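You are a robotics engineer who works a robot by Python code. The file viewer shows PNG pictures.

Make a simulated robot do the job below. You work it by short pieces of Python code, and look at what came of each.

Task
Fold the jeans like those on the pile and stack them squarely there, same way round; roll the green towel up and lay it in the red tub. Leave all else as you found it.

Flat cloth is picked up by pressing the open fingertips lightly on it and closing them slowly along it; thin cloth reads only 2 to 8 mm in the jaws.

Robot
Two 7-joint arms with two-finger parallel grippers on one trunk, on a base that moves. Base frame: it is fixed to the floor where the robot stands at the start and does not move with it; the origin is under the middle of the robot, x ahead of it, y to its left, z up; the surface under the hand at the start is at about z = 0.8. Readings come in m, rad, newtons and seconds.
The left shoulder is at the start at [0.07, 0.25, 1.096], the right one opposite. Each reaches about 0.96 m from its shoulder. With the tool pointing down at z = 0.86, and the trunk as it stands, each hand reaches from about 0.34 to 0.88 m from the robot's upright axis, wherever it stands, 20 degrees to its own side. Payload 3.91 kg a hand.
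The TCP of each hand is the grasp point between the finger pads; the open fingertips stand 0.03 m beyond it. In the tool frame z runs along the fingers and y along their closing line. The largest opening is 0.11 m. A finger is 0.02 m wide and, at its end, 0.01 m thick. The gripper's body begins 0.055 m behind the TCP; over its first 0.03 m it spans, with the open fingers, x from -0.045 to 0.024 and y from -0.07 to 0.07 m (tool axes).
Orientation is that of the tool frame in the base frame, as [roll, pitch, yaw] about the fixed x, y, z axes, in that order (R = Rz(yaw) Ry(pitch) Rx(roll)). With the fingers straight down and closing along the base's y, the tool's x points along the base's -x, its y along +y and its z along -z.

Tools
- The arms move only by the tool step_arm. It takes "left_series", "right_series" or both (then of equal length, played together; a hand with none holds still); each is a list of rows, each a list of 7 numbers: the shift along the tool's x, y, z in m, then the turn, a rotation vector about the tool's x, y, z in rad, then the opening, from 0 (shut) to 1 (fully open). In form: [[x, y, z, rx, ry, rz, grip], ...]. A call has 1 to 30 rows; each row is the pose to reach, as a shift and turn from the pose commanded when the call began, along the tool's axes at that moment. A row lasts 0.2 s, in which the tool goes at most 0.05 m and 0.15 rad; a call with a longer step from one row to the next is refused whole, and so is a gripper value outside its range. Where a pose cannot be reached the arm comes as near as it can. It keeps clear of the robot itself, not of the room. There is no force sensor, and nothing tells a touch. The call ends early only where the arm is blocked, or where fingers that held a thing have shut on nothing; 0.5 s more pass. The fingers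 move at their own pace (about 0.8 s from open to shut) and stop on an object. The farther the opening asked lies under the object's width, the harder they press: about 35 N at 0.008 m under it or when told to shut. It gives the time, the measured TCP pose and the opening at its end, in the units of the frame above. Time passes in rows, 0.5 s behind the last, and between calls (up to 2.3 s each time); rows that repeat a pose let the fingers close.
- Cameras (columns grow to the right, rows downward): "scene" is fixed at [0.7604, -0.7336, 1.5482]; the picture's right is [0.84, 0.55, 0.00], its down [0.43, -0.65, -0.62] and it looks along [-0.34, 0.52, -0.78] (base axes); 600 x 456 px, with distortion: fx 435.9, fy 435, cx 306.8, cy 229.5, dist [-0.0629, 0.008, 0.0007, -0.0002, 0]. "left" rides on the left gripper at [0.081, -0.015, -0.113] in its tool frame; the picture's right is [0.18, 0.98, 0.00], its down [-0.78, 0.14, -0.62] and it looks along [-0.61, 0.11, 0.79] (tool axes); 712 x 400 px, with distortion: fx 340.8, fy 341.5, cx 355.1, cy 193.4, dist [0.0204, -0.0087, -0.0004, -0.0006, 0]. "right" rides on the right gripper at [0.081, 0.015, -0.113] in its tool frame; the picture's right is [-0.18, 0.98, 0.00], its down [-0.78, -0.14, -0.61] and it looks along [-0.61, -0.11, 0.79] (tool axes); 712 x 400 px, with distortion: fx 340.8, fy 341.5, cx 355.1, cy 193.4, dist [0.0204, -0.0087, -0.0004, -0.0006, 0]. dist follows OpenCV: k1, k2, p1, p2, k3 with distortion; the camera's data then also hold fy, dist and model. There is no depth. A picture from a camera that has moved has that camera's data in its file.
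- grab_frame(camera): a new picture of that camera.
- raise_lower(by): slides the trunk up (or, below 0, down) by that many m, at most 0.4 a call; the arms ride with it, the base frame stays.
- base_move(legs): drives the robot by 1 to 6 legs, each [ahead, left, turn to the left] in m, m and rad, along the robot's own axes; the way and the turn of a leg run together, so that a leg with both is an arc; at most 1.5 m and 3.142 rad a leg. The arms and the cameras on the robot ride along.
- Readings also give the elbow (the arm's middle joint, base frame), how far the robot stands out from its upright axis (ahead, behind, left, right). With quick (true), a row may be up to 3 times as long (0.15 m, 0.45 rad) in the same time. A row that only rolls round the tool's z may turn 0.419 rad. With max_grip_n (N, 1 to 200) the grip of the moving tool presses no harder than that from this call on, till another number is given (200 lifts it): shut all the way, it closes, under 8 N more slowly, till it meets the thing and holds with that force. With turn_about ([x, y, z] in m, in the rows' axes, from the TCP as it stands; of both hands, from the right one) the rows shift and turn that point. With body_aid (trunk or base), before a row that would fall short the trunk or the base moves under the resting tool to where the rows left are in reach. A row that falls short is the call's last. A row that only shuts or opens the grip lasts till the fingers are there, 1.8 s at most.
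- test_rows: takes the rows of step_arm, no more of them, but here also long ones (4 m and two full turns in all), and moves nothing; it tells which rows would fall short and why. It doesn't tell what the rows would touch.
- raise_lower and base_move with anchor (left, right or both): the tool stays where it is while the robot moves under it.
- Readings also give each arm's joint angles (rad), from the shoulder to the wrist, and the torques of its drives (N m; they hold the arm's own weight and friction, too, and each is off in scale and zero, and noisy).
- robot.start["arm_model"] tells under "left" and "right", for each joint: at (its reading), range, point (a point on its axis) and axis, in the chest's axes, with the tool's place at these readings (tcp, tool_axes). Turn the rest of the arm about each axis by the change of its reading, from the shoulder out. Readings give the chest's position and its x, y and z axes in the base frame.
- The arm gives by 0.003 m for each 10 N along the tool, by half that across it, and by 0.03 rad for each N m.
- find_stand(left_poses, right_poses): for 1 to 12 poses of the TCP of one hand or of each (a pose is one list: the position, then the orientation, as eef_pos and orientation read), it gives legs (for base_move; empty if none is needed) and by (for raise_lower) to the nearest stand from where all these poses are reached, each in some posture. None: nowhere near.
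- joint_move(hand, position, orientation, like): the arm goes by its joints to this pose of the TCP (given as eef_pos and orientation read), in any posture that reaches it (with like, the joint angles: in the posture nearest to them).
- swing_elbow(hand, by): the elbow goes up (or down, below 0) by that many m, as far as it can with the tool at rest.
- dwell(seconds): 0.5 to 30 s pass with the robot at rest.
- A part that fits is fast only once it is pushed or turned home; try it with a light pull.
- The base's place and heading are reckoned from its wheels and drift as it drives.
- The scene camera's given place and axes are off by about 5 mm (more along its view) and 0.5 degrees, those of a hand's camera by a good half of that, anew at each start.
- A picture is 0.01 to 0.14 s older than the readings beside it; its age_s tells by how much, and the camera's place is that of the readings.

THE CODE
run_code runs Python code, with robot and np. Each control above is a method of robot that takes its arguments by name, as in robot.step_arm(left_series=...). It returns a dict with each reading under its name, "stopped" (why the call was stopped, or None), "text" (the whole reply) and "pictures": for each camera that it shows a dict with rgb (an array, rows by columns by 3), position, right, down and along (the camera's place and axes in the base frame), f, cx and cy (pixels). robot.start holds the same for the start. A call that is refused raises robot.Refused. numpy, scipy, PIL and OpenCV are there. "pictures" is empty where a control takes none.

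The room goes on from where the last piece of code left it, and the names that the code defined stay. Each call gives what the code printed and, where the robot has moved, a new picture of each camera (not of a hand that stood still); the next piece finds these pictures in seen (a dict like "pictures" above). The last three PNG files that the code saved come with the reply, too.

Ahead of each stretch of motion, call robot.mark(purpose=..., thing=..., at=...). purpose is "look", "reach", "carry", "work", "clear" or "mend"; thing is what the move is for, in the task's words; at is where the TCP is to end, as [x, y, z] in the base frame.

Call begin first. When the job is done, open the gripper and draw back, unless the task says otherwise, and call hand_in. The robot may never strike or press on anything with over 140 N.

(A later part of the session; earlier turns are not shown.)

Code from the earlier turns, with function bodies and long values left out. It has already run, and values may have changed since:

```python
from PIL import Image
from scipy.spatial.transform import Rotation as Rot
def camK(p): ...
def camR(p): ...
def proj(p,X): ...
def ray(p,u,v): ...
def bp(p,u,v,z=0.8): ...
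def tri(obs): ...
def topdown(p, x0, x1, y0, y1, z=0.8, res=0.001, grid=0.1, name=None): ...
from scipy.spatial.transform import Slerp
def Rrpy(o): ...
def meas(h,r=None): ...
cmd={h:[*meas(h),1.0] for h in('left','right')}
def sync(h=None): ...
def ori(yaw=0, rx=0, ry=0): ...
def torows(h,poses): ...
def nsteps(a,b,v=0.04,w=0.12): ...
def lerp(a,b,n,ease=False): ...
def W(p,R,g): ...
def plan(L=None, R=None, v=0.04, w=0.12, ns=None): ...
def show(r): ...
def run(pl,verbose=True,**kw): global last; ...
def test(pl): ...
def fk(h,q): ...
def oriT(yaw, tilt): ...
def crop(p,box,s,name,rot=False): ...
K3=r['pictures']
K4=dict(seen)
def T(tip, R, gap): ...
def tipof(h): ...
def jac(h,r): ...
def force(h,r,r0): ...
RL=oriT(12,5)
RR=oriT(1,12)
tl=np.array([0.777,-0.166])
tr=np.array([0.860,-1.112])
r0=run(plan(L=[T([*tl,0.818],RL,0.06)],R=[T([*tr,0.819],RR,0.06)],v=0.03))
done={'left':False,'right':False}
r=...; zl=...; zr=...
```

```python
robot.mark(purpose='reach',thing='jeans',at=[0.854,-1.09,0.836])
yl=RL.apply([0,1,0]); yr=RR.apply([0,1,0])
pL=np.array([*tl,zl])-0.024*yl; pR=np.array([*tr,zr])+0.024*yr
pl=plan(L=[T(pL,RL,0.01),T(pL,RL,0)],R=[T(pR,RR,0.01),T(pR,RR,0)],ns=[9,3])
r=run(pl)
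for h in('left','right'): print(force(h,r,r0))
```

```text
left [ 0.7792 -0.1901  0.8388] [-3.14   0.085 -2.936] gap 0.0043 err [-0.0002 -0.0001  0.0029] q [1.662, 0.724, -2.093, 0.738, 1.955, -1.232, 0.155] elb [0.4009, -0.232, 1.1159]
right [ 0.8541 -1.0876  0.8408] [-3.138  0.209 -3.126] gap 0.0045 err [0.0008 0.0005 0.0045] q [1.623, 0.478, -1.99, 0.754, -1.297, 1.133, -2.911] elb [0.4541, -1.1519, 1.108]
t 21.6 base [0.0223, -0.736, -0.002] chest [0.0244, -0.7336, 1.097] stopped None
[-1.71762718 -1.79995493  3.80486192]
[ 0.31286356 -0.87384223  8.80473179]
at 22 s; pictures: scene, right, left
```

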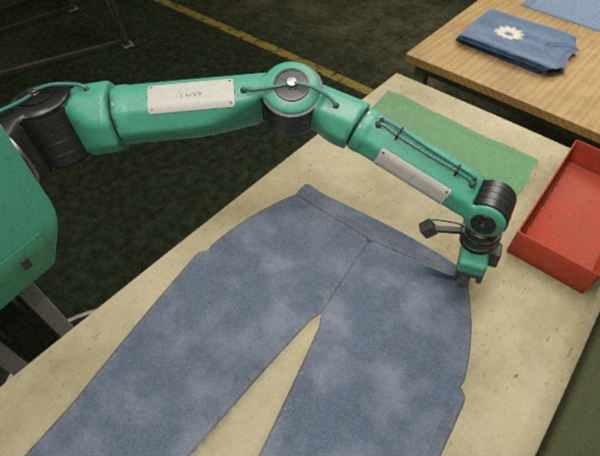

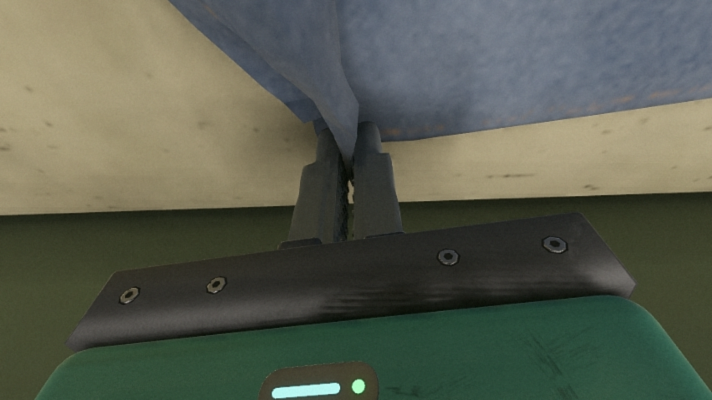

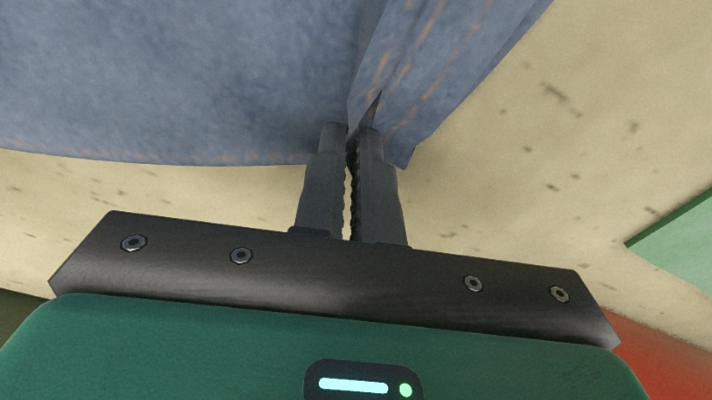

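```python
ZC=0.81
A0=np.array([0.571,-0.194]); A1=np.array([0.598,-1.163])
ax=(A1-A0)/np.linalg.norm(A1-A0); nn=np.array([-ax[1],ax[0]])
print(nn)
gl=pL[:2].copy(); gr=pR[:2].copy()
def foot(g): return A0+ax*((g-A0)@ax), (g-A0)@nn
fl,rl=foot(gl); fr,rr=foot(gr); print(fl,rl,fr,rr)
D0=np.linalg.norm(gl-gr)
L=[];Rr=[]
N=14
for i in range(1,N+1):
    t=i/N; s=0.5*t+0.25*(1-np.cos(np.pi*t)); ph=s*np.pi/2
    a=np.array([*(fl+nn*rl*np.cos(ph)),ZC+0.90*rl*np.sin(ph)])
    b=np.array([*(fr+nn*rr*np.cos(ph)),ZC+0.88*rr*np.sin(ph)])
    L.append(T(a,oriT(12-10*s,5+15*s),0)); Rr.append(T(b,oriT(1,12+8*s),0))
pl={'left':L,'right':Rr}
test(pl)
robot.mark(purpose='work',thing='jeans',at=list(Rr[-1][0]))
r=run(pl)
```

```text
[0.99961203 0.02785297]
[ 0.57103771 -0.19535347] 0.21103404258397437 [ 0.59611487 -1.09534482] 0.2635685275336373
14 rows; every row is in reach
left [ 0.561  -0.1962  1.0283] [-3.14   0.346 -3.107] gap 0.004 err [ 0.0002 -0.0005  0.0002] q [2.314, 1.442, -2.089, 1.813, 1.58, -1.442, 0.391] elb [0.1469, -0.09, 1.135]
right [ 0.5865 -1.0942  1.0701] [ 3.138  0.347 -3.126] gap 0.0047 err [ 0.0006  0.0013 -0.    ] q [2.318, 1.119, -2.068, 1.941, -1.452, 1.377, -2.388] elb [0.2381, -1.3362, 1.2189]
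t 24.9 base [0.0223, -0.736, -0.002] chest [0.0236, -0.7336, 1.0958] stopped None
at 25 s; pictures: scene, right, left
```

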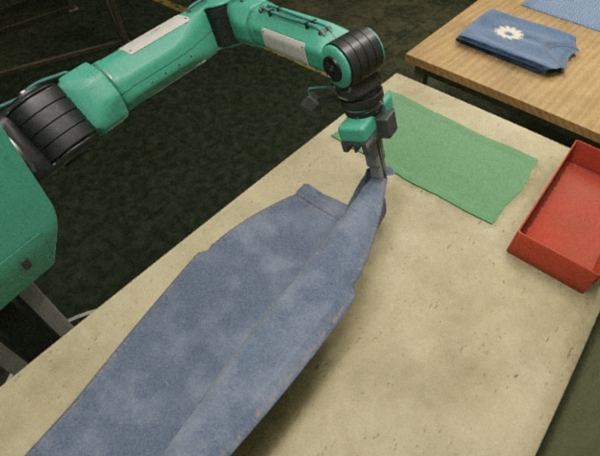

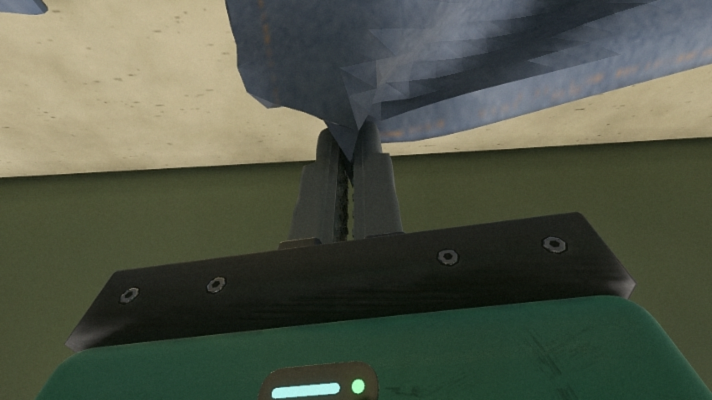

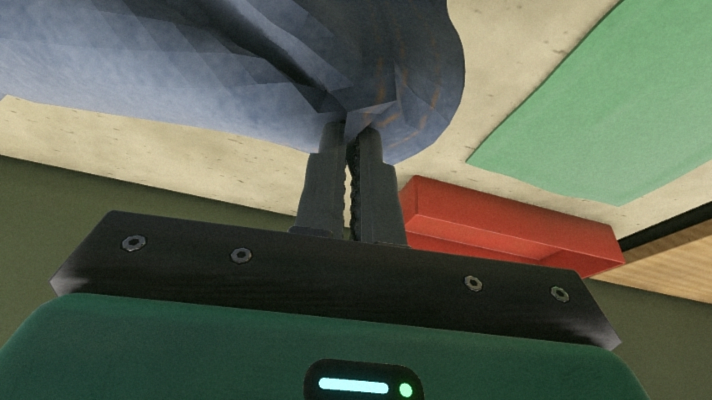

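```python
K5=dict(seen)
crop(K5['scene'],(100,120,450,456),4,'a.png')
Image.fromarray(np.vstack([K5['left']['rgb'][:230],K5['right']['rgb'][:230]])).resize((1424,920),Image.LANCZOS).save('b.png')
print(tri([(K5['scene'],355,292),(K5['left'],2,97)]))
```

```text
(array([ 0.63361825, -0.40298834,  0.95990276]), [array([-0.3,  0.1]), array([0.9, 0.7])])
at 25 s; pictures: a.png, b.png
```

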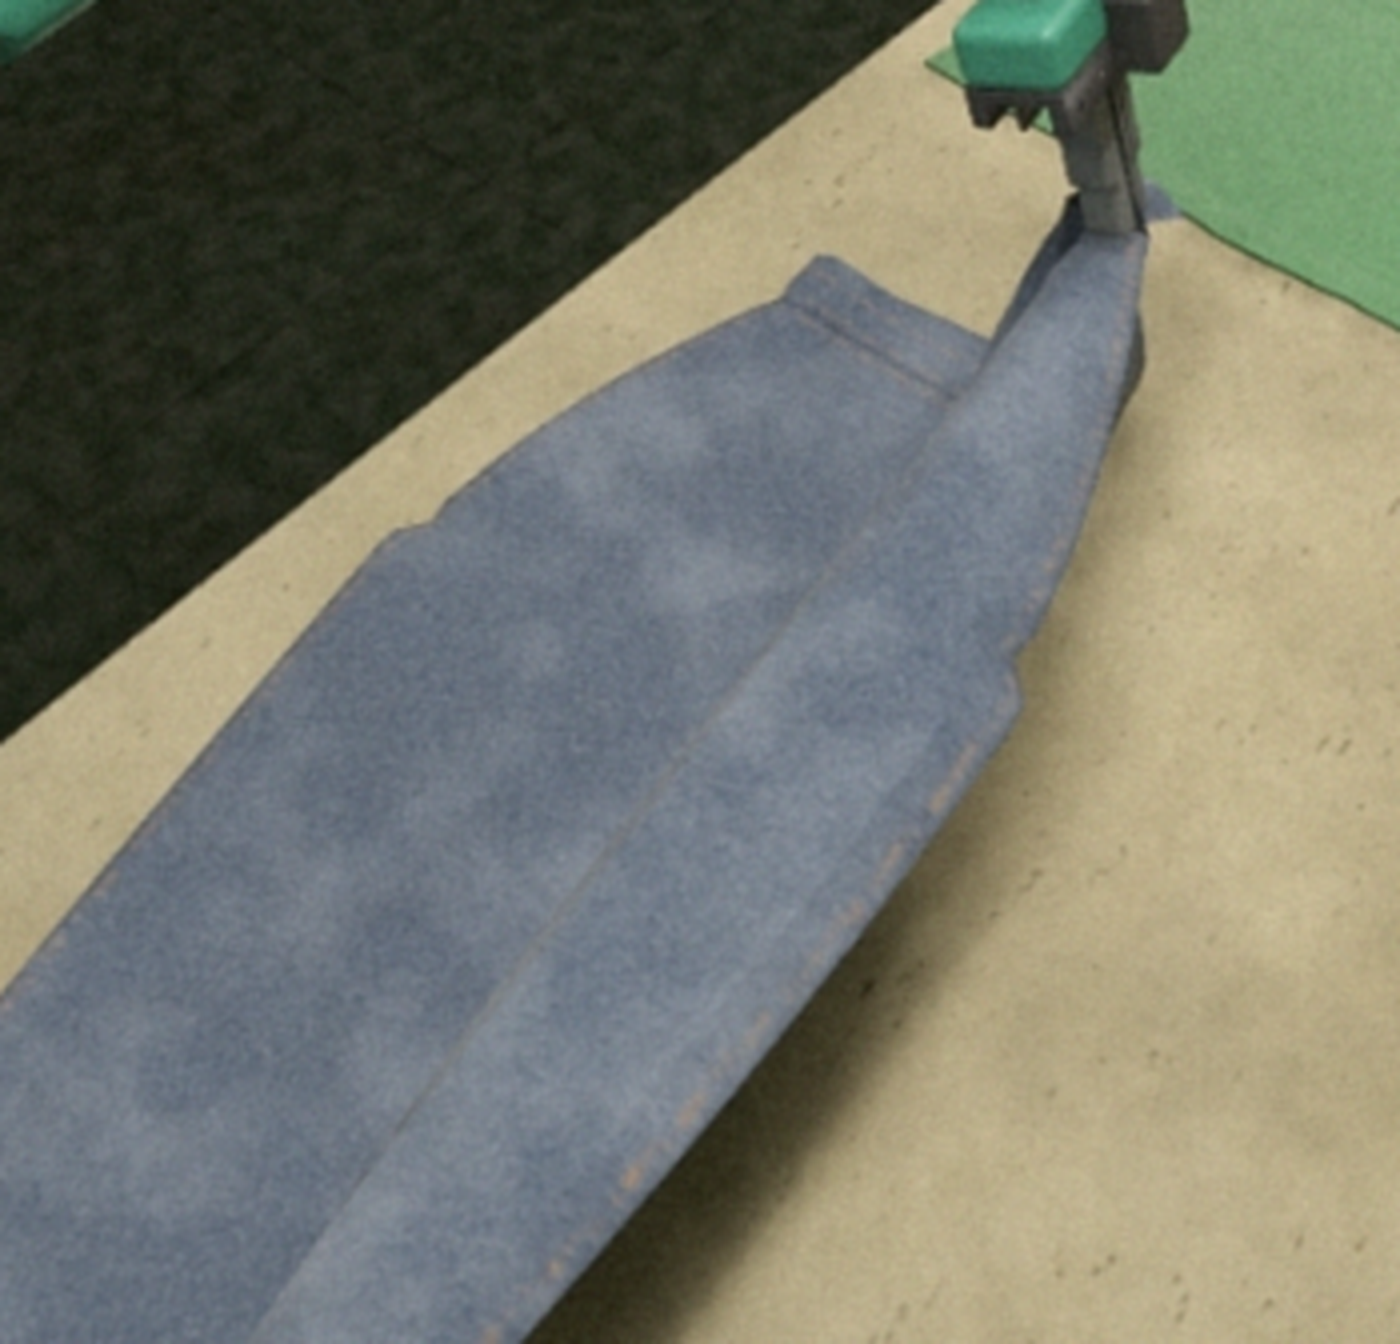

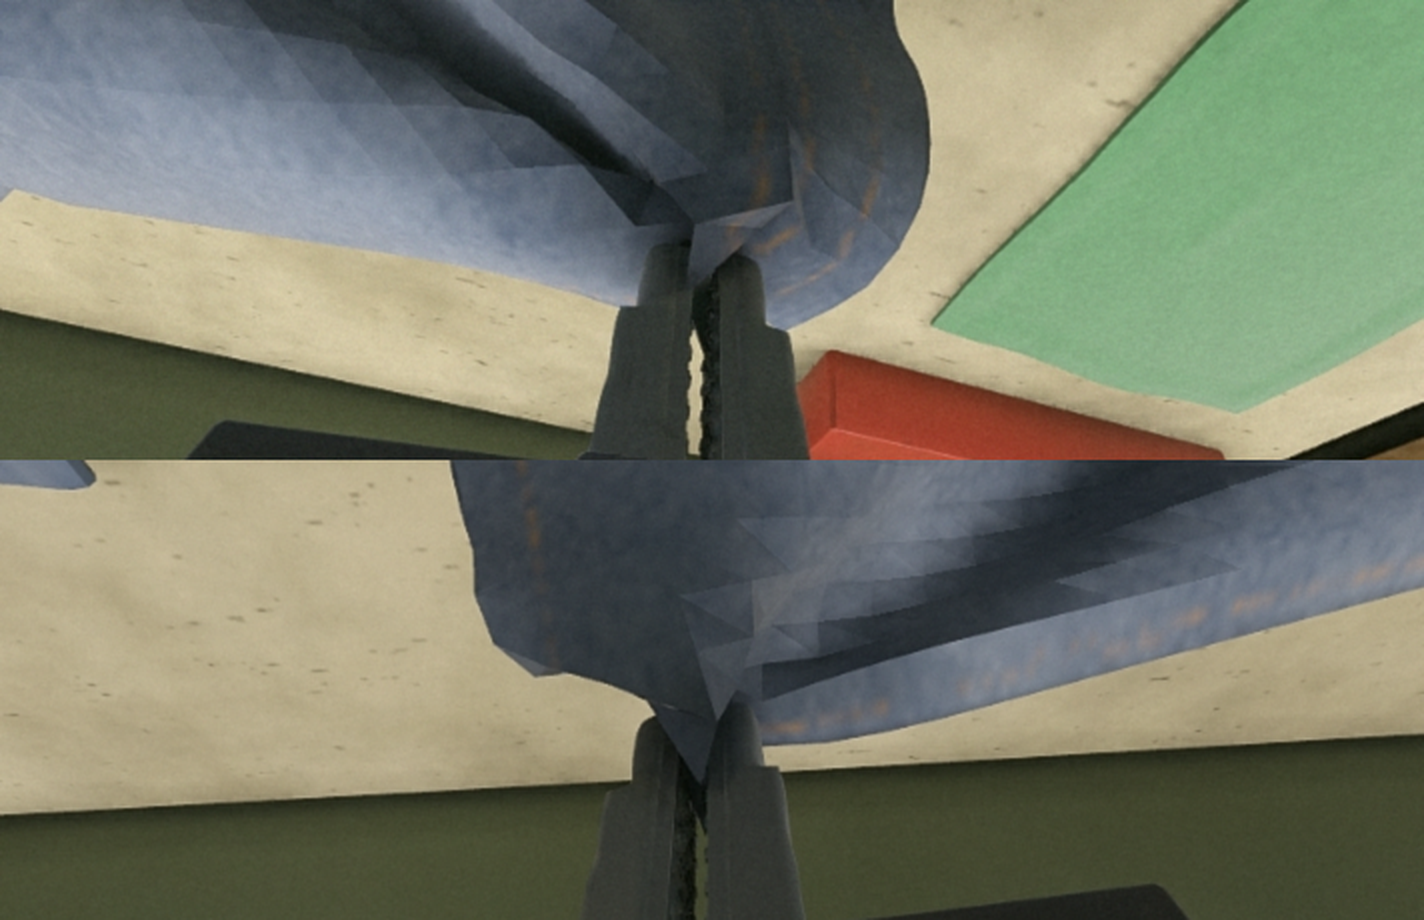

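```python
def second(tL,tR,zend=0.022):
    L=[];Rr=[];N=13
    for i in range(1,N+1):
        t=i/N; s=0.5*t+0.25*(1-np.cos(np.pi*t)); ph=np.pi/2*(1+s)
        a=np.array([*(fl+nn*rl*np.cos(ph)),ZC+zend*s+0.90*rl*np.sin(ph)*(1-0.12*np.sin(np.pi*s))])
        hr=0.88*rr*np.sin(ph)*(1-0.33*np.sin(np.pi*min(1,s*1.0))**0.8*1.0) if s<1 else 0
        b=np.array([*(fr+nn*rr*np.cos(ph)),ZC+zend*s+hr])
        L.append(T(a,oriT(2-6*s,20+(tL-20)*s),0)); Rr.append(T(b,oriT(1,20+(tR-20)*s),0))
    return {'left':L,'right':Rr}
pl=second(35,35)
for a,b in zip(pl['left'],pl['right']):
    ta=a[0]+0.03*a[1].apply([0,0,1]); tb=b[0]+0.03*b[1].apply([0,0,1]); print(np.round(ta,3),np.round(tb,3),round(np.linalg.norm(ta-tb)-D0,4))
test(pl); test(second(35,15))
```

```text
[ 0.556 -0.196  0.997] [ 0.577 -1.096  1.026] -0.0011
[ 0.536 -0.196  0.992] [ 0.553 -1.097  1.01 ] -0.0013
[ 0.513 -0.197  0.985] [ 0.523 -1.097  0.992] -0.0014
[ 0.487 -0.198  0.975] [ 0.491 -1.098  0.974] -0.0013
[ 0.46  -0.198  0.962] [ 0.457 -1.099  0.955] -0.0011
[ 0.434 -0.199  0.947] [ 0.425 -1.1    0.939] -0.0008
[ 0.411 -0.2    0.931] [ 0.396 -1.101  0.924] -0.0006
[ 0.392 -0.2    0.914] [ 0.372 -1.102  0.91 ] -0.0004
[ 0.378 -0.201  0.895] [ 0.355 -1.102  0.895] -0.0002
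[ 0.368 -0.201  0.877] [ 0.343 -1.102  0.879] -0.0001
[ 0.363 -0.201  0.86 ] [ 0.336 -1.103  0.863] -0.0
[ 0.361 -0.201  0.844] [ 0.333 -1.103  0.846] -0.0
[ 0.36  -0.201  0.832] [ 0.333 -1.103  0.832] 0.0
13 rows; right hand would fall short: row 6, 7, 8, 9, 10, 11, 12, 13 (row 6: joint 4 at its end (1 is at the shoulder); short by 0.013 m and 0.017 rad; the last pose is in reach with the trunk moved by 0.15 m; with body_aid the robot looks for a place from which the rows are in reach)
13 rows; right hand would fall short: row 7, 8, 9, 10, 11, 12, 13 (row 7: joint 4 at its end (1 is at the shoulder); short by 0.01 m and 0.0 rad; the last pose is in reach with the trunk moved by 0.15 m; with body_aid the robot looks for a place from which the rows are in reach)
at 28 s; pictures: scene
```

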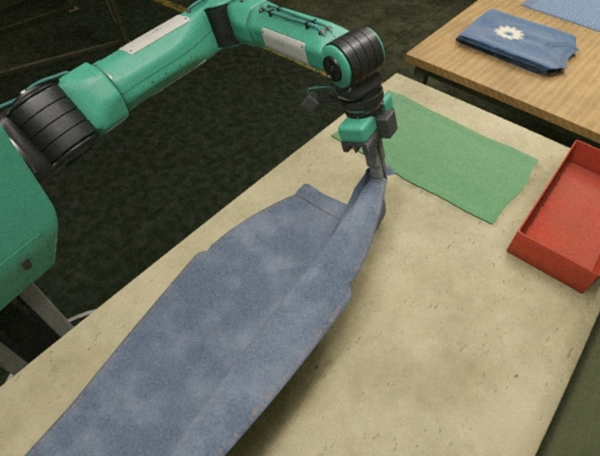

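```python
robot.mark(purpose='work',thing='jeans',at=[0.316,-1.103,0.857])
r=robot.raise_lower(by=0.19,anchor='both'); last=r; show(r)
sync()
pl=second(35,35)
t=test(pl)
if 'every row is in reach' in t['text']:
    r=run(pl)
```

```text
left [ 0.5612 -0.1965  1.0275] [-3.14   0.346 -3.107] gap 0.0041 err [ 0.0004 -0.0008 -0.0006] q [2.033, 1.45, -2.286, 1.838, 1.395, -0.993, 0.471] elb [0.1521, -0.0892, 1.3041]
right [ 0.5863 -1.0942  1.0693] [ 3.138  0.346 -3.128] gap 0.0047 err [ 0.0004  0.0013 -0.0008] q [2.023, 1.138, -2.227, 2.023, -1.791, 1.044, -2.225] elb [0.2599, -1.34, 1.3561]
t 31.2 base [0.0222, -0.736, -0.002] chest [0.0248, -0.7333, 1.2875] stopped None
13 rows; every row is in reach
left [ 0.3439 -0.1987  0.8565] [-3.141  0.613  3.074] gap 0.004 err [ 0.001   0.0013 -0.0001] q [1.632, 1.892, -2.492, 2.08, 0.412, -0.33, 0.871] elb [-0.0232, -0.1011, 1.263]
right [ 0.3168 -1.1051  0.8572] [-3.133  0.613 -3.116] gap 0.0047 err [ 0.0014 -0.0021  0.0006] q [-0.871, 0.637, 0.164, 2.389, -2.862, 0.908, -2.712] elb [-0.14, -1.2249, 1.0651]
t 38.0 base [0.0223, -0.736, -0.002] chest [0.0213, -0.7332, 1.2853] stopped None
at 38 s; pictures: scene, right, left
```

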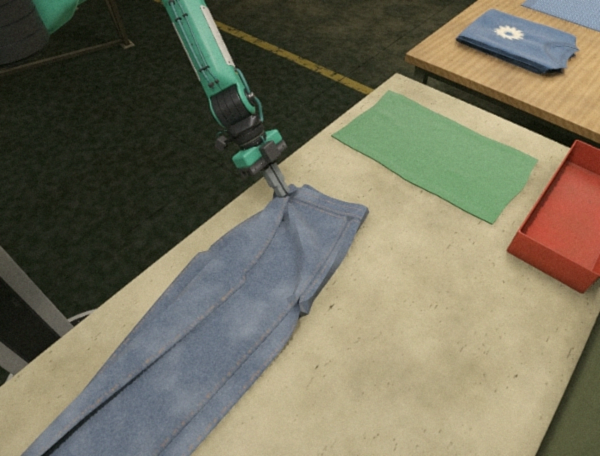

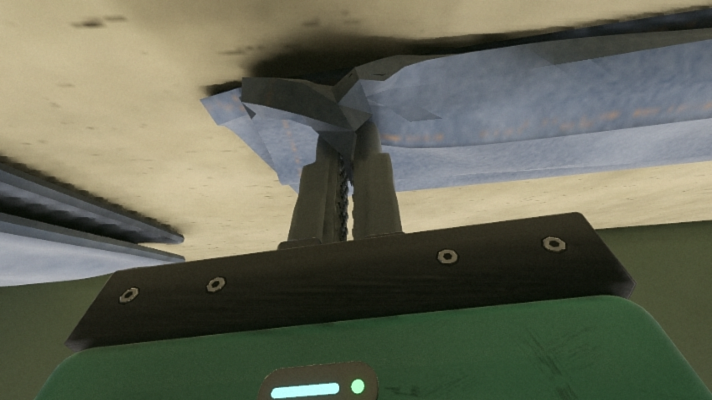

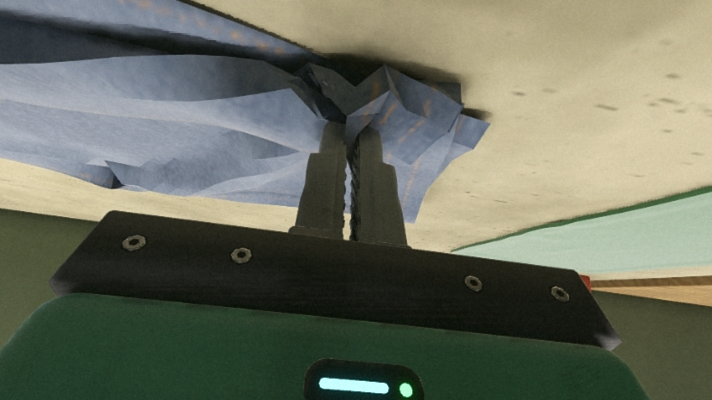

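```python
K6=dict(seen)
topdown(K6['scene'],0.2,0.75,-0.95,0.0,z=0.815,res=0.0006,grid=0.1,name='a.png')
crop(K6['scene'],(100,150,400,456),5,'b.png')
crop(K6['right'],(0,0,520,300),3,'c.png',rot=True)
```

```text
at 38 s; pictures: a.png, b.png, c.png
```

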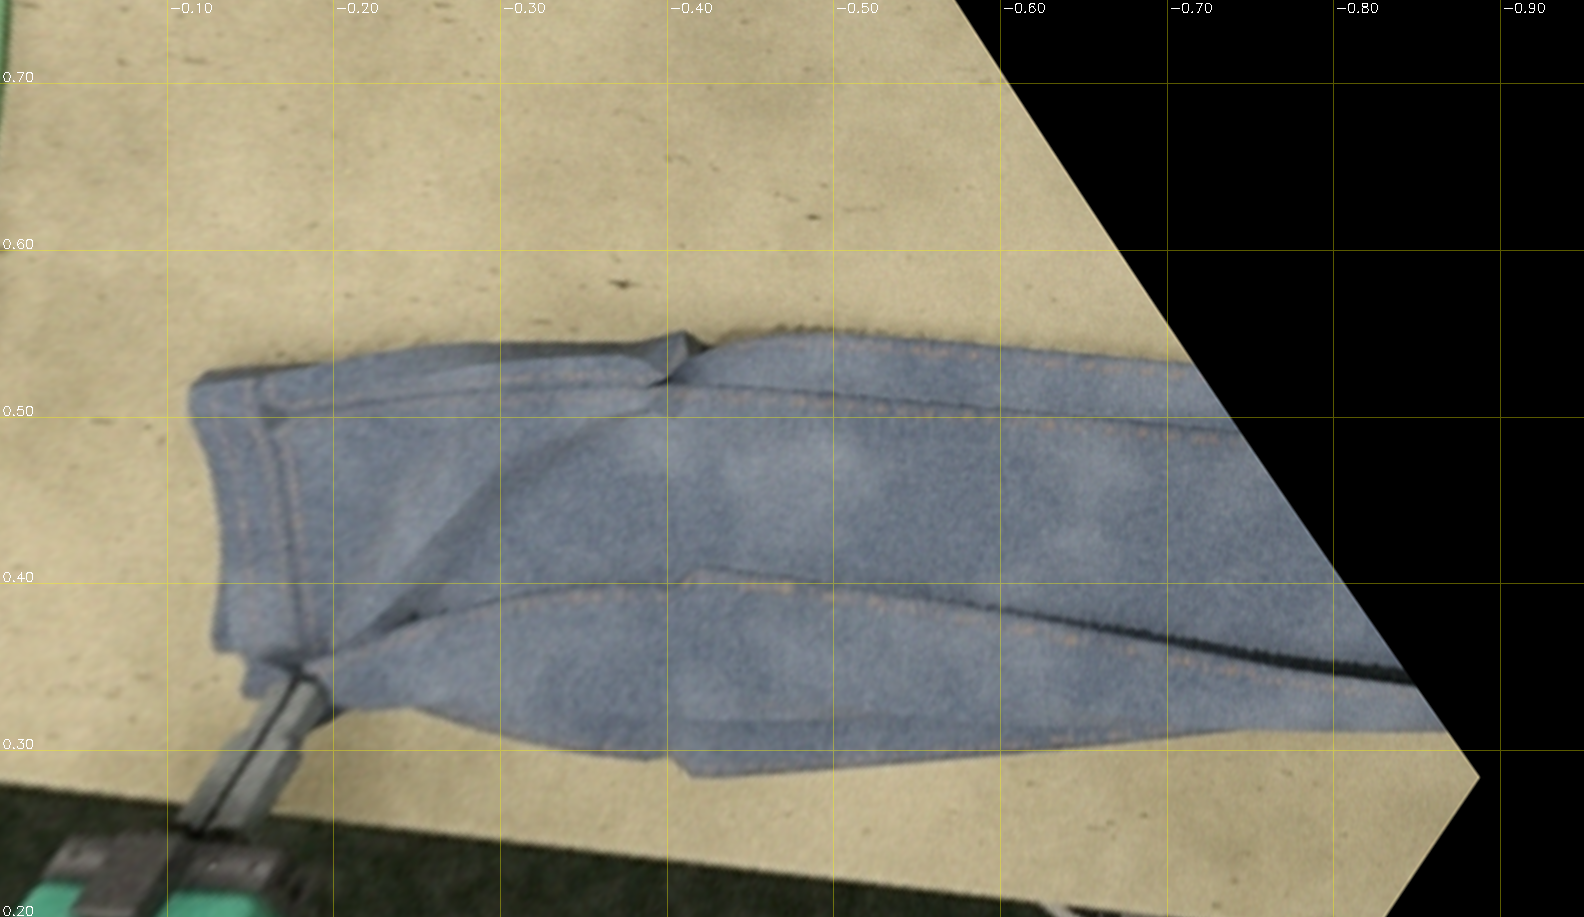

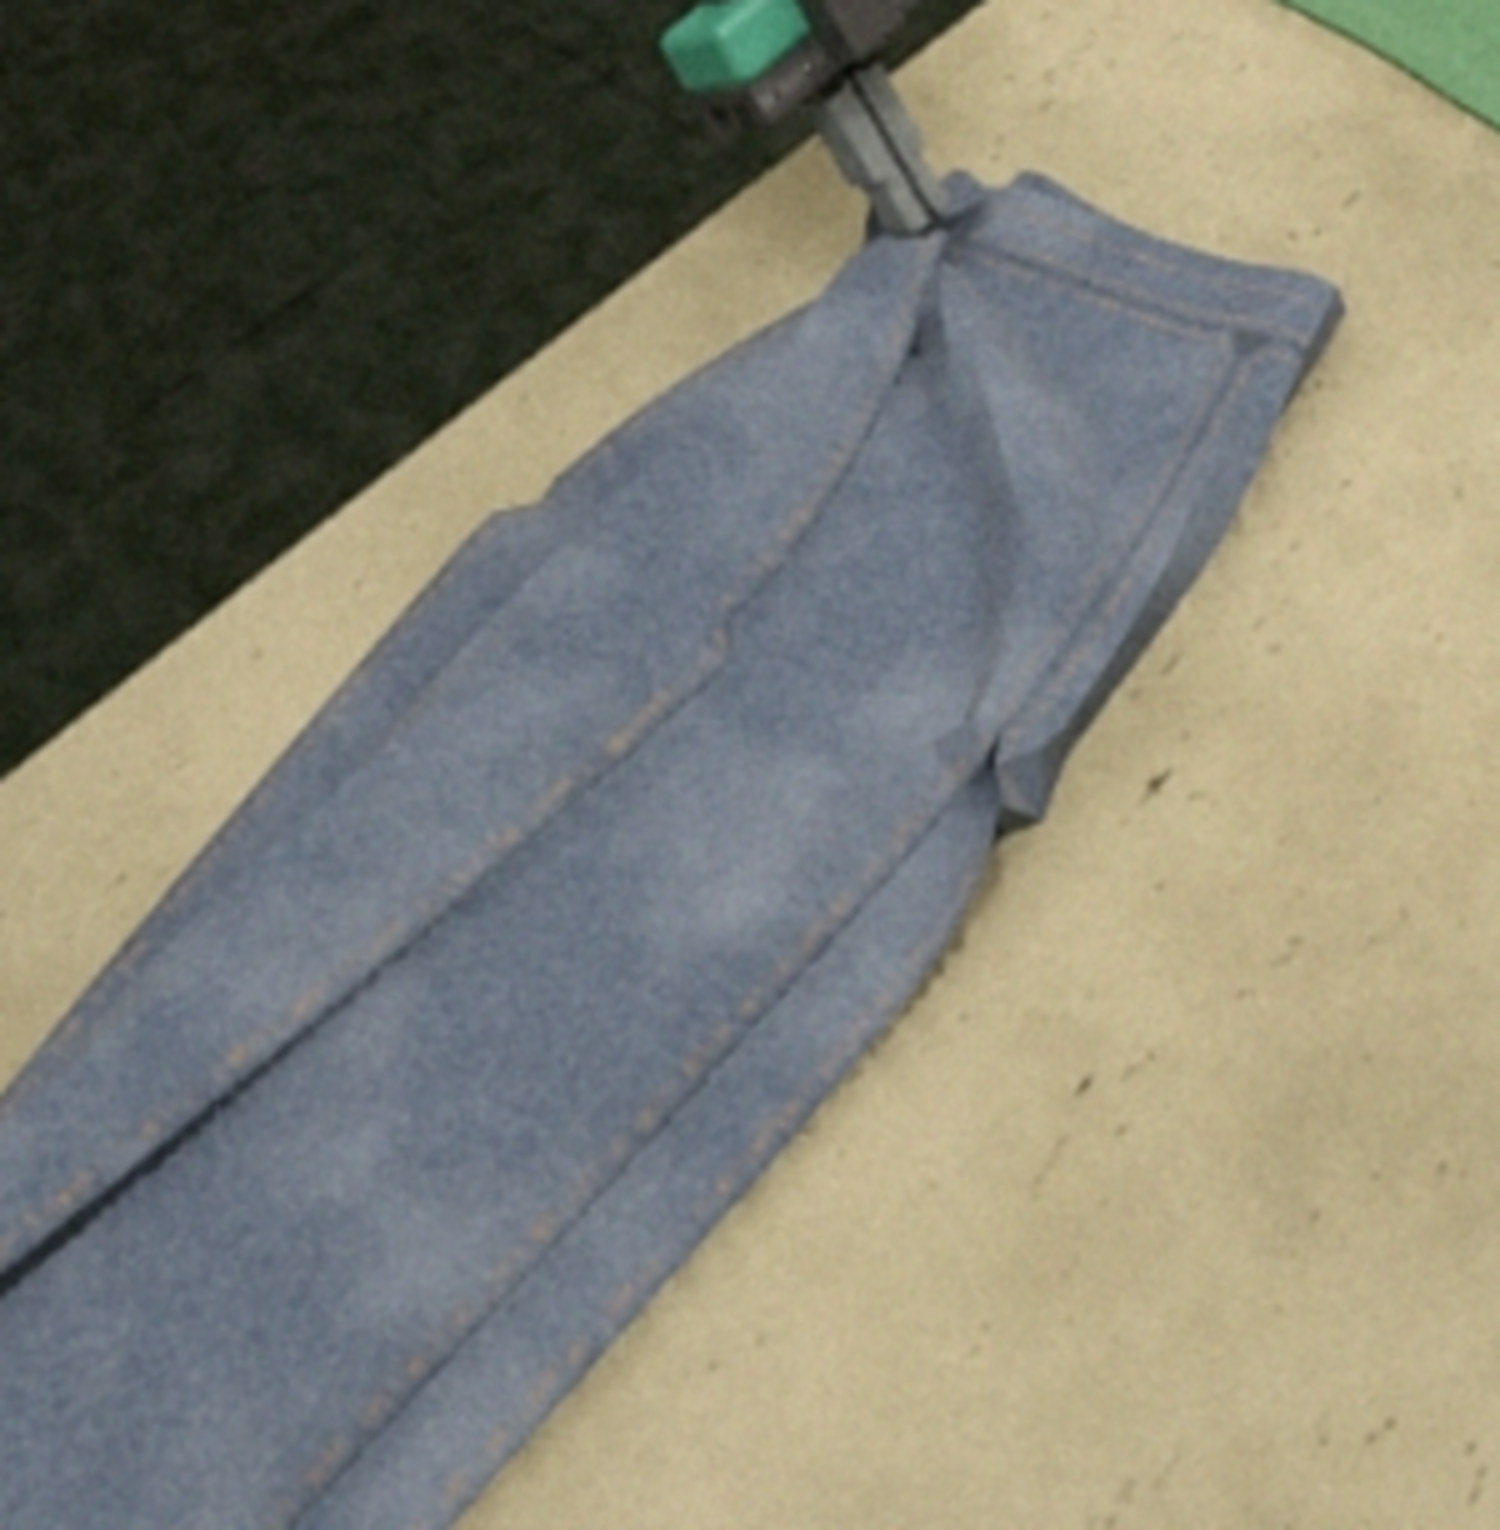

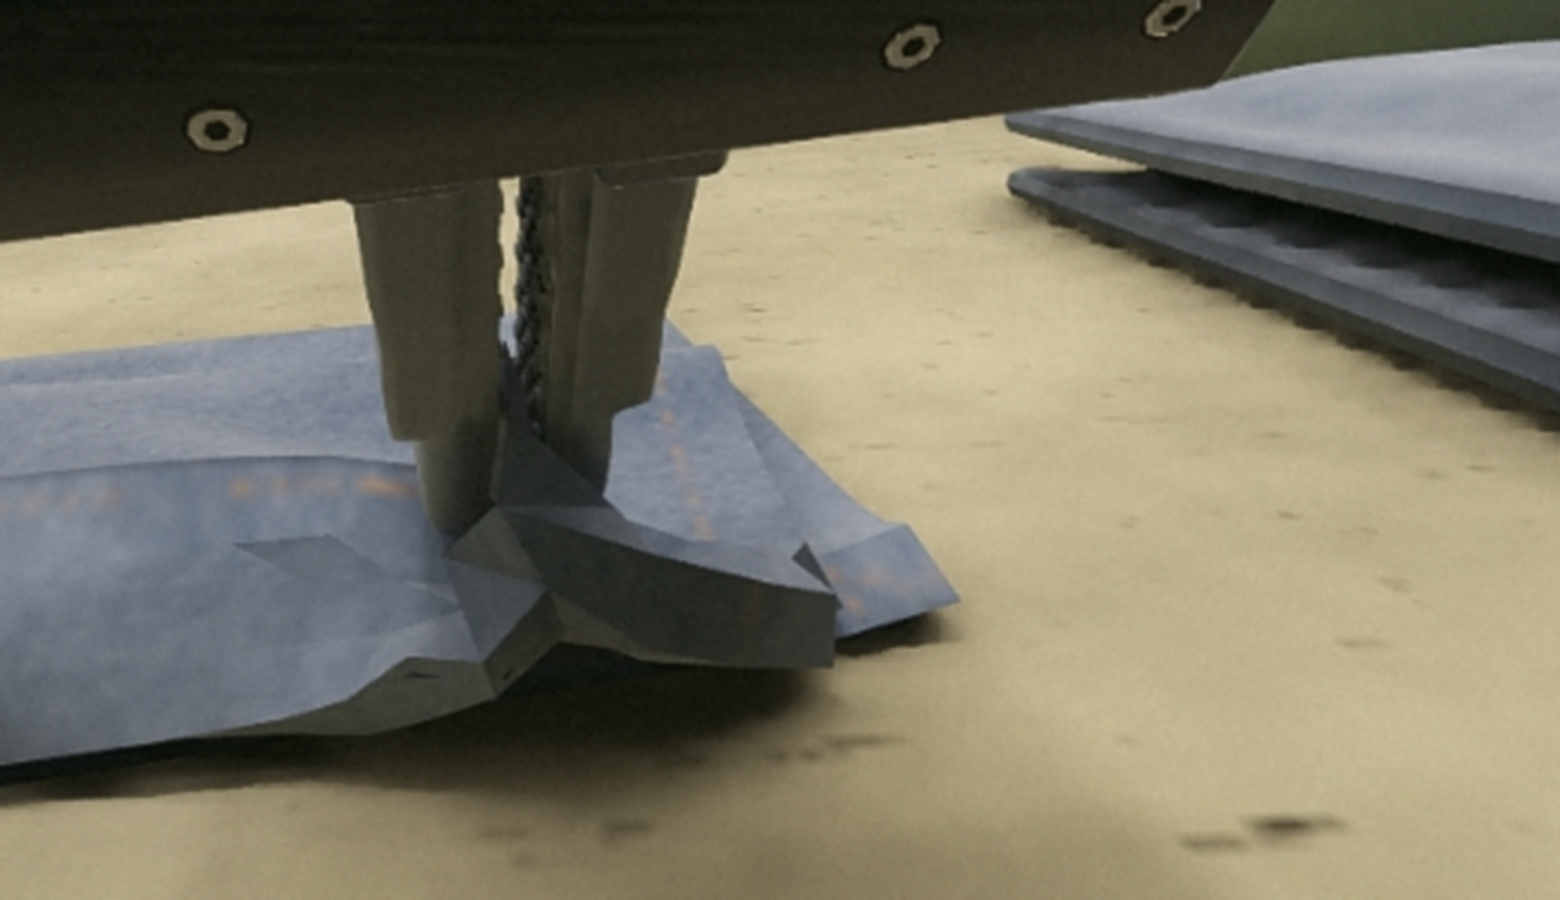

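```python
p=K6['right']
topdown(p,0.25,0.7,-1.35,-0.85,z=0.814,res=0.0005,grid=0.05,name='a.png')
topdown(K6['left'],0.25,0.7,-0.5,0.0,z=0.814,res=0.0005,grid=0.05,name='b.png')
def c2(u,v): return (520-u/3,300-v/3)
for nm,uv in dict(bot_outer=(958,600),top_inner=(718,347),bot_inner=(668,322),top_in2=(0,388),bot_in2=(0,362),pile_top=(1008,122),pile_bot=(1010,185)).items():
    print(nm,[np.round(bp(p,*c2(*uv),z),3) for z in (0.81,0.815,0.82)])
print(tri([(K6['right'],*c2(1008,122)),(K6['right'],*c2(1008,122))])[0] if 0 else '')
```

```text
bot_outer [array([ 0.315, -1.171,  0.81 ]), array([ 0.308, -1.167,  0.815]), array([ 0.301, -1.162,  0.82 ])]
top_inner [array([ 0.437, -1.175,  0.81 ]), array([ 0.424, -1.171,  0.815]), array([ 0.41 , -1.166,  0.82 ])]
bot_inner [array([ 0.463, -1.169,  0.81 ]), array([ 0.449, -1.165,  0.815]), array([ 0.434, -1.161,  0.82 ])]
top_in2 [array([ 0.483, -0.975,  0.81 ]), array([ 0.467, -0.982,  0.815]), array([ 0.451, -0.988,  0.82 ])]
bot_in2 [array([ 0.51 , -0.967,  0.81 ]), array([ 0.493, -0.973,  0.815]), array([ 0.475, -0.98 ,  0.82 ])]
pile_top [array([ 0.736, -1.447,  0.81 ]), array([ 0.706, -1.428,  0.815]), array([ 0.677, -1.409,  0.82 ])]
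pile_bot [array([ 0.582, -1.35 ,  0.81 ]), array([ 0.561, -1.336,  0.815]), array([ 0.54 , -1.322,  0.82 ])]
at 38 s; pictures: a.png, b.png
```

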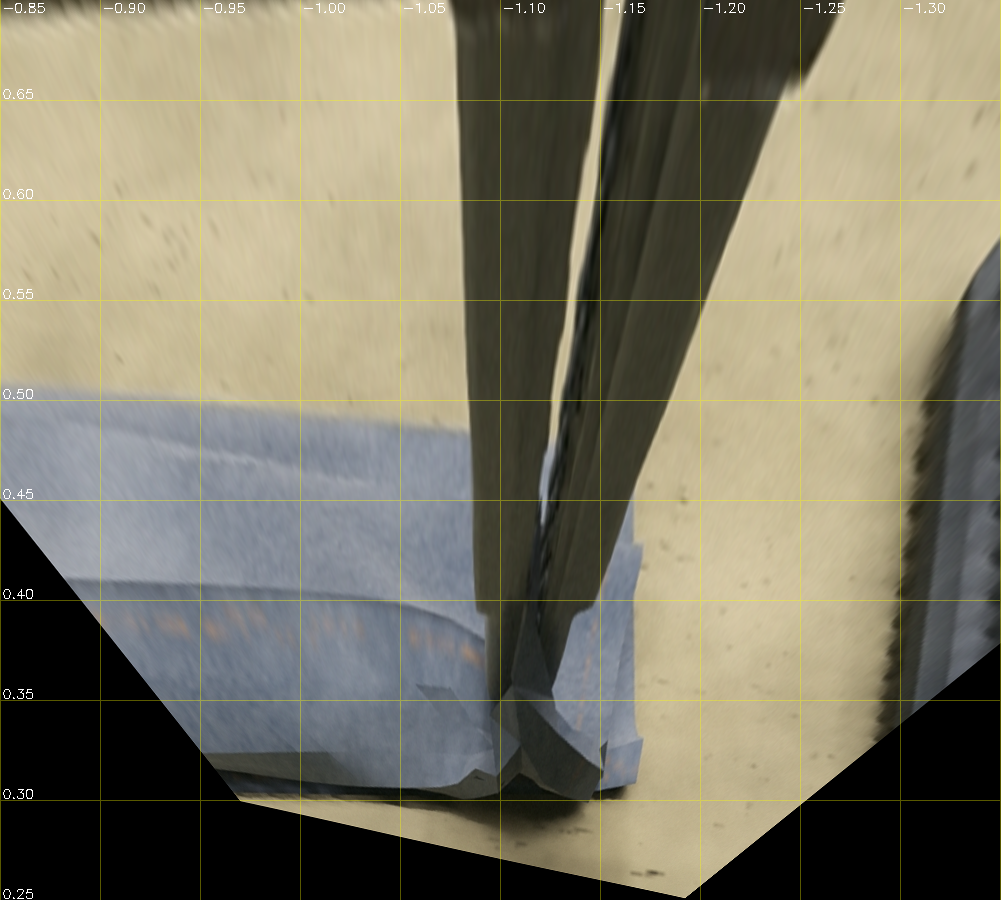

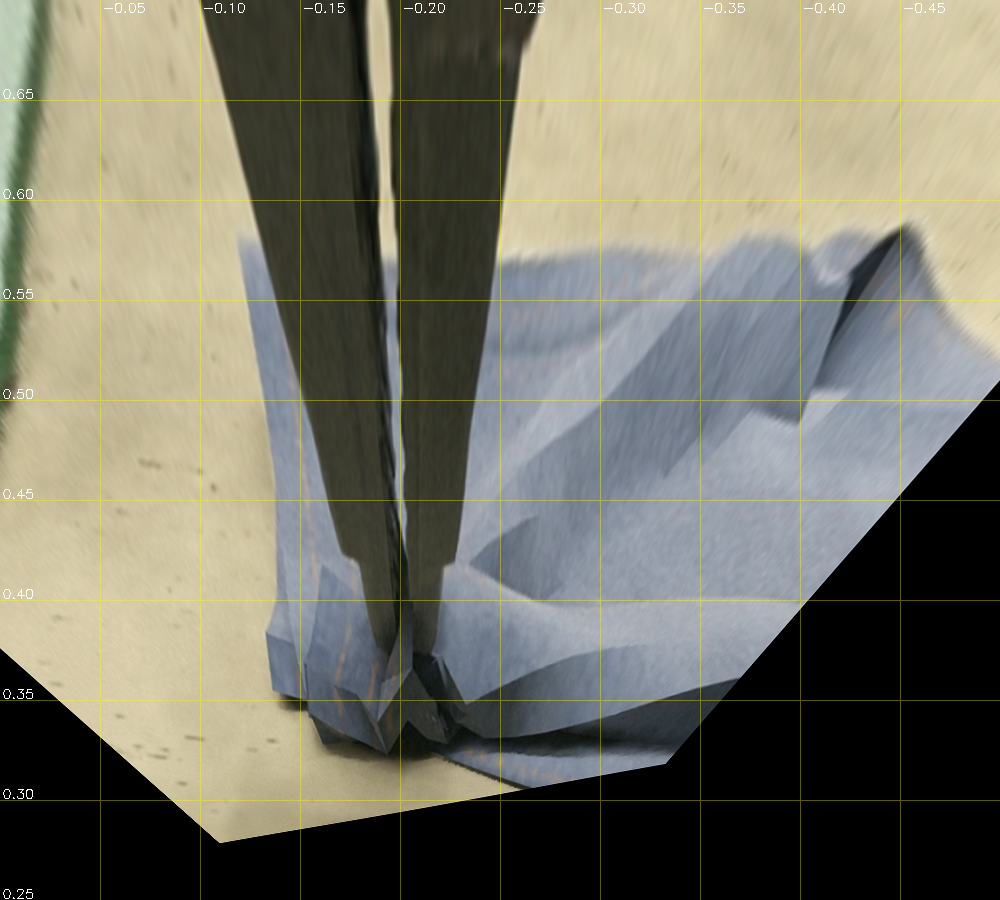

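```python
from scipy.interpolate import PchipInterpolator
def spline(keys,n=None,v=0.035,w=0.11,ease=True):
    # keys: list of (tip xyz, R, gap); first is the present one. returns function of s in [0,1] and arc parameter
    P_=np.array([k[0] for k in keys],float)
    return P_
def paths(keys,v=0.035,w=0.11,nmin=1):
    # keys: dict hand -> list of TCP waypoints (pos,R,g); smooth through them from the commanded pose
    hs=list(keys); full={h:[tuple(cmd[h])]+list(keys[h]) for h in hs}
    m=len(full[hs[0]]); d=[]
    for i in range(m-1):
        d.append(max(max(np.linalg.norm(full[h][i+1][0]-full[h][i][0])/v,(full[h][i][1].inv()*full[h][i+1][1]).magnitude()/w,abs(full[h][i+1][2]-full[h][i][2])/0.25) for h in hs)+1e-3)
    u=np.r_[0,np.cumsum(d)]; n=max(nmin,int(np.ceil(u[-1]*1.12)))
    while True:
        t=np.arange(1,n+1)/n; s=(0.7*t+0.15*(1-np.cos(np.pi*t)))*u[-1]; s=np.clip(s,0,u[-1])
        out={}; ok=True
        for h in hs:
            pp=PchipInterpolator(u,np.array([k[0] for k in full[h]]))(s)
            RR_=Slerp(u,Rot.concatenate([k[1] for k in full[h]]))(s)
            gg=np.interp(s,u,[k[2] for k in full[h]])
            out[h]=[(pp[i],RR_[i],gg[i]) for i in range(n)]
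            seq=[tuple(cmd[h])]+out[h]
            for a,b in zip(seq[:-1],seq[1:]):
                if np.linalg.norm(a[0]-b[0])>0.049 or (a[1].inv()*b[1]).magnitude()>0.147: ok=False
        if ok: return out
        n+=1
def yl_(x): return -0.1954-(0.571-x)*0.028
def yr_(x): return -1.0953-(0.596-x)*0.028
KL=[(0.395,0.905,30),(0.47,0.975,24),(0.555,1.003,20),(0.49,0.962,26),(0.435,0.90,32),(0.412,0.829,38)]
KR=[(0.375,0.915,28),(0.47,0.995,22),(0.58,1.04,20),(0.50,0.975,22),(0.415,0.905,26),(0.381,0.829,30)]
pl=paths({'left':[T([x,yl_(x),z],oriT(-2,t),0) for x,z,t in KL],'right':[T([x,yr_(x),z],oriT(1,t),0) for x,z,t in KR]})
t=test(pl)
```

```text
21 rows; every row is in reach
at 38 s; pictures: scene
```

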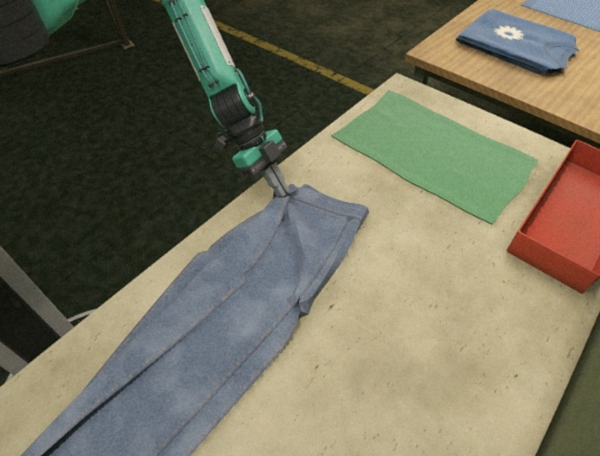

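```python
robot.mark(purpose='mend',thing='jeans',at=list(pl['right'][-1][0]))
r=run(pl)
g=robot.grab_frame(camera='scene')['pictures']['scene']
topdown(g,0.2,0.75,-0.95,0.0,z=0.812,res=0.0006,grid=0.1,name='a.png')
```

```text
left [ 0.3941 -0.1977  0.8524] [3.135 0.662 3.107] gap 0.004 err [ 0.0006  0.0015 -0.0002] q [1.389, 1.689, -2.314, 2.018, -0.035, -0.342, 1.494] elb [0.0549, -0.085, 1.2791]
right [ 0.3675 -1.1041  0.8558] [-3.138  0.524 -3.121] gap 0.0045 err [ 0.0015 -0.0025  0.0008] q [-0.637, 0.962, -0.058, 2.325, -2.81, 1.012, -2.402] elb [-0.029, -1.311, 1.09]
t 42.7 base [0.0223, -0.736, -0.002] chest [0.0217, -0.7333, 1.2861] stopped None
at 43 s; pictures: scene, right, left, a.png
```

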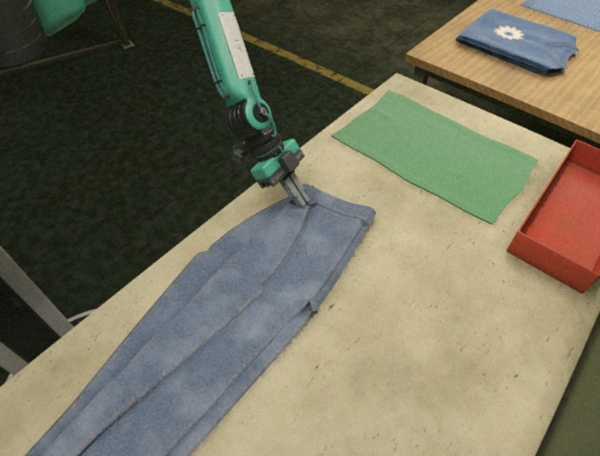

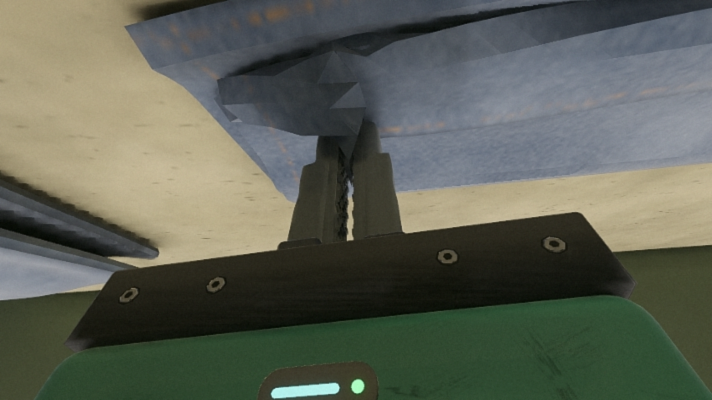

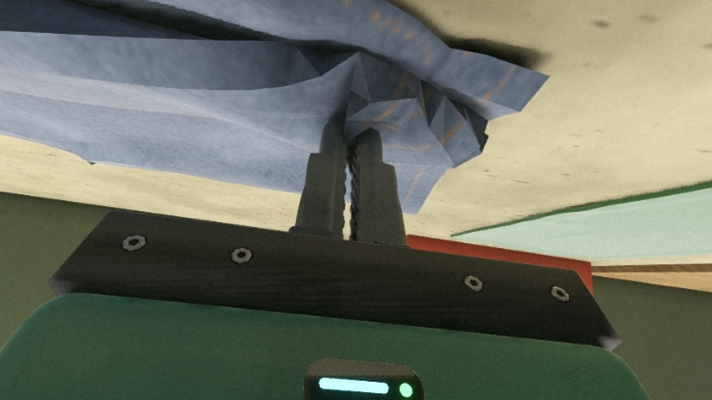

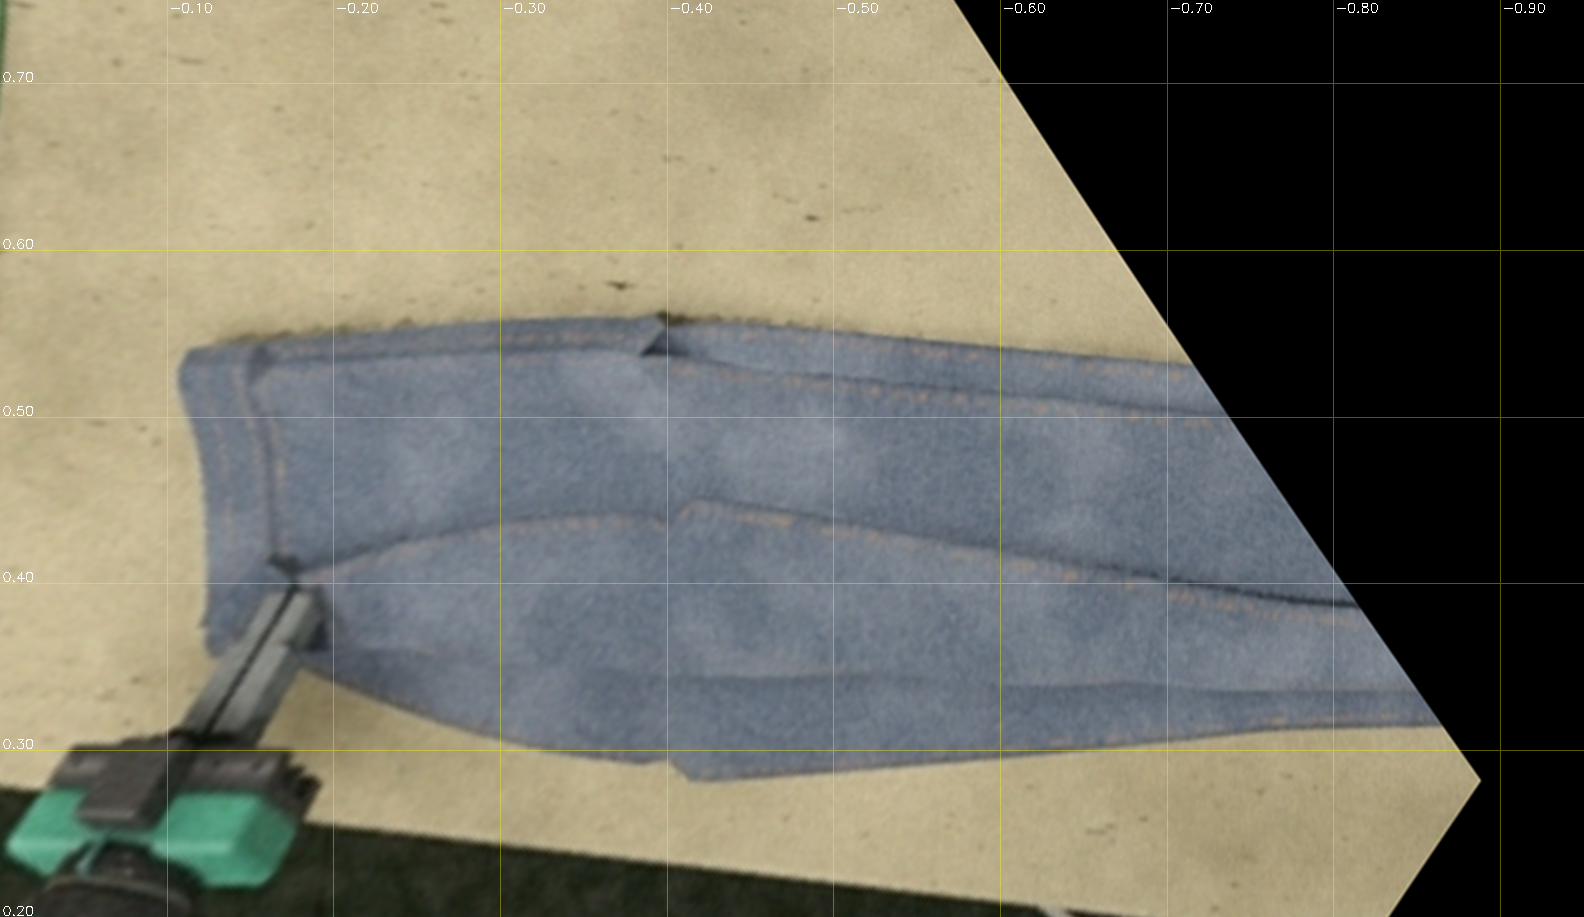

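```python
robot.mark(purpose='mend',thing='jeans',at=[0.44,-0.45,0.93])
y=yl_(0.412)
a=plan(L=[T([0.408,y,0.831],oriT(-2,38),0.035)],ns=[2])
cur=list(cmd['left']); cmd['left']=list(a['left'][-1])
b=paths({'left':[T([0.365,y,0.865],oriT(-2,34),0.04),T([0.38,-0.30,0.905],oriT(-3,18),0.05),T([0.435,-0.455,0.90],oriT(-5,0),0.05)]})
cmd['left']=cur
pl={'left':a['left']+b['left']}
test(pl)
r=run(pl)
g=robot.grab_frame(camera='scene')['pictures']['scene']
topdown(g,0.2,0.75,-0.95,0.0,z=0.812,res=0.0006,grid=0.1,name='a.png')
```

```text
13 rows; every row is in reach
left [ 0.4357 -0.4544  0.9299] [3.138 0.    3.053] gap 0.0511 err [ 0.0007  0.0006 -0.0001] q [1.047, 1.108, -1.482, 2.211, 1.152, -1.41, 1.037] elb [0.2609, -0.135, 1.1889]
right [ 0.3673 -1.1043  0.8556] [-3.14   0.524 -3.121] gap 0.0047 err [ 0.0013 -0.0027  0.0006] q [-0.639, 0.96, -0.054, 2.328, -2.808, 1.014, -2.403] elb [-0.03, -1.3111, 1.0889]
t 46.0 base [0.0222, -0.736, -0.002] chest [0.0226, -0.7338, 1.2853] stopped None
at 46 s; pictures: scene, left, a.png
```

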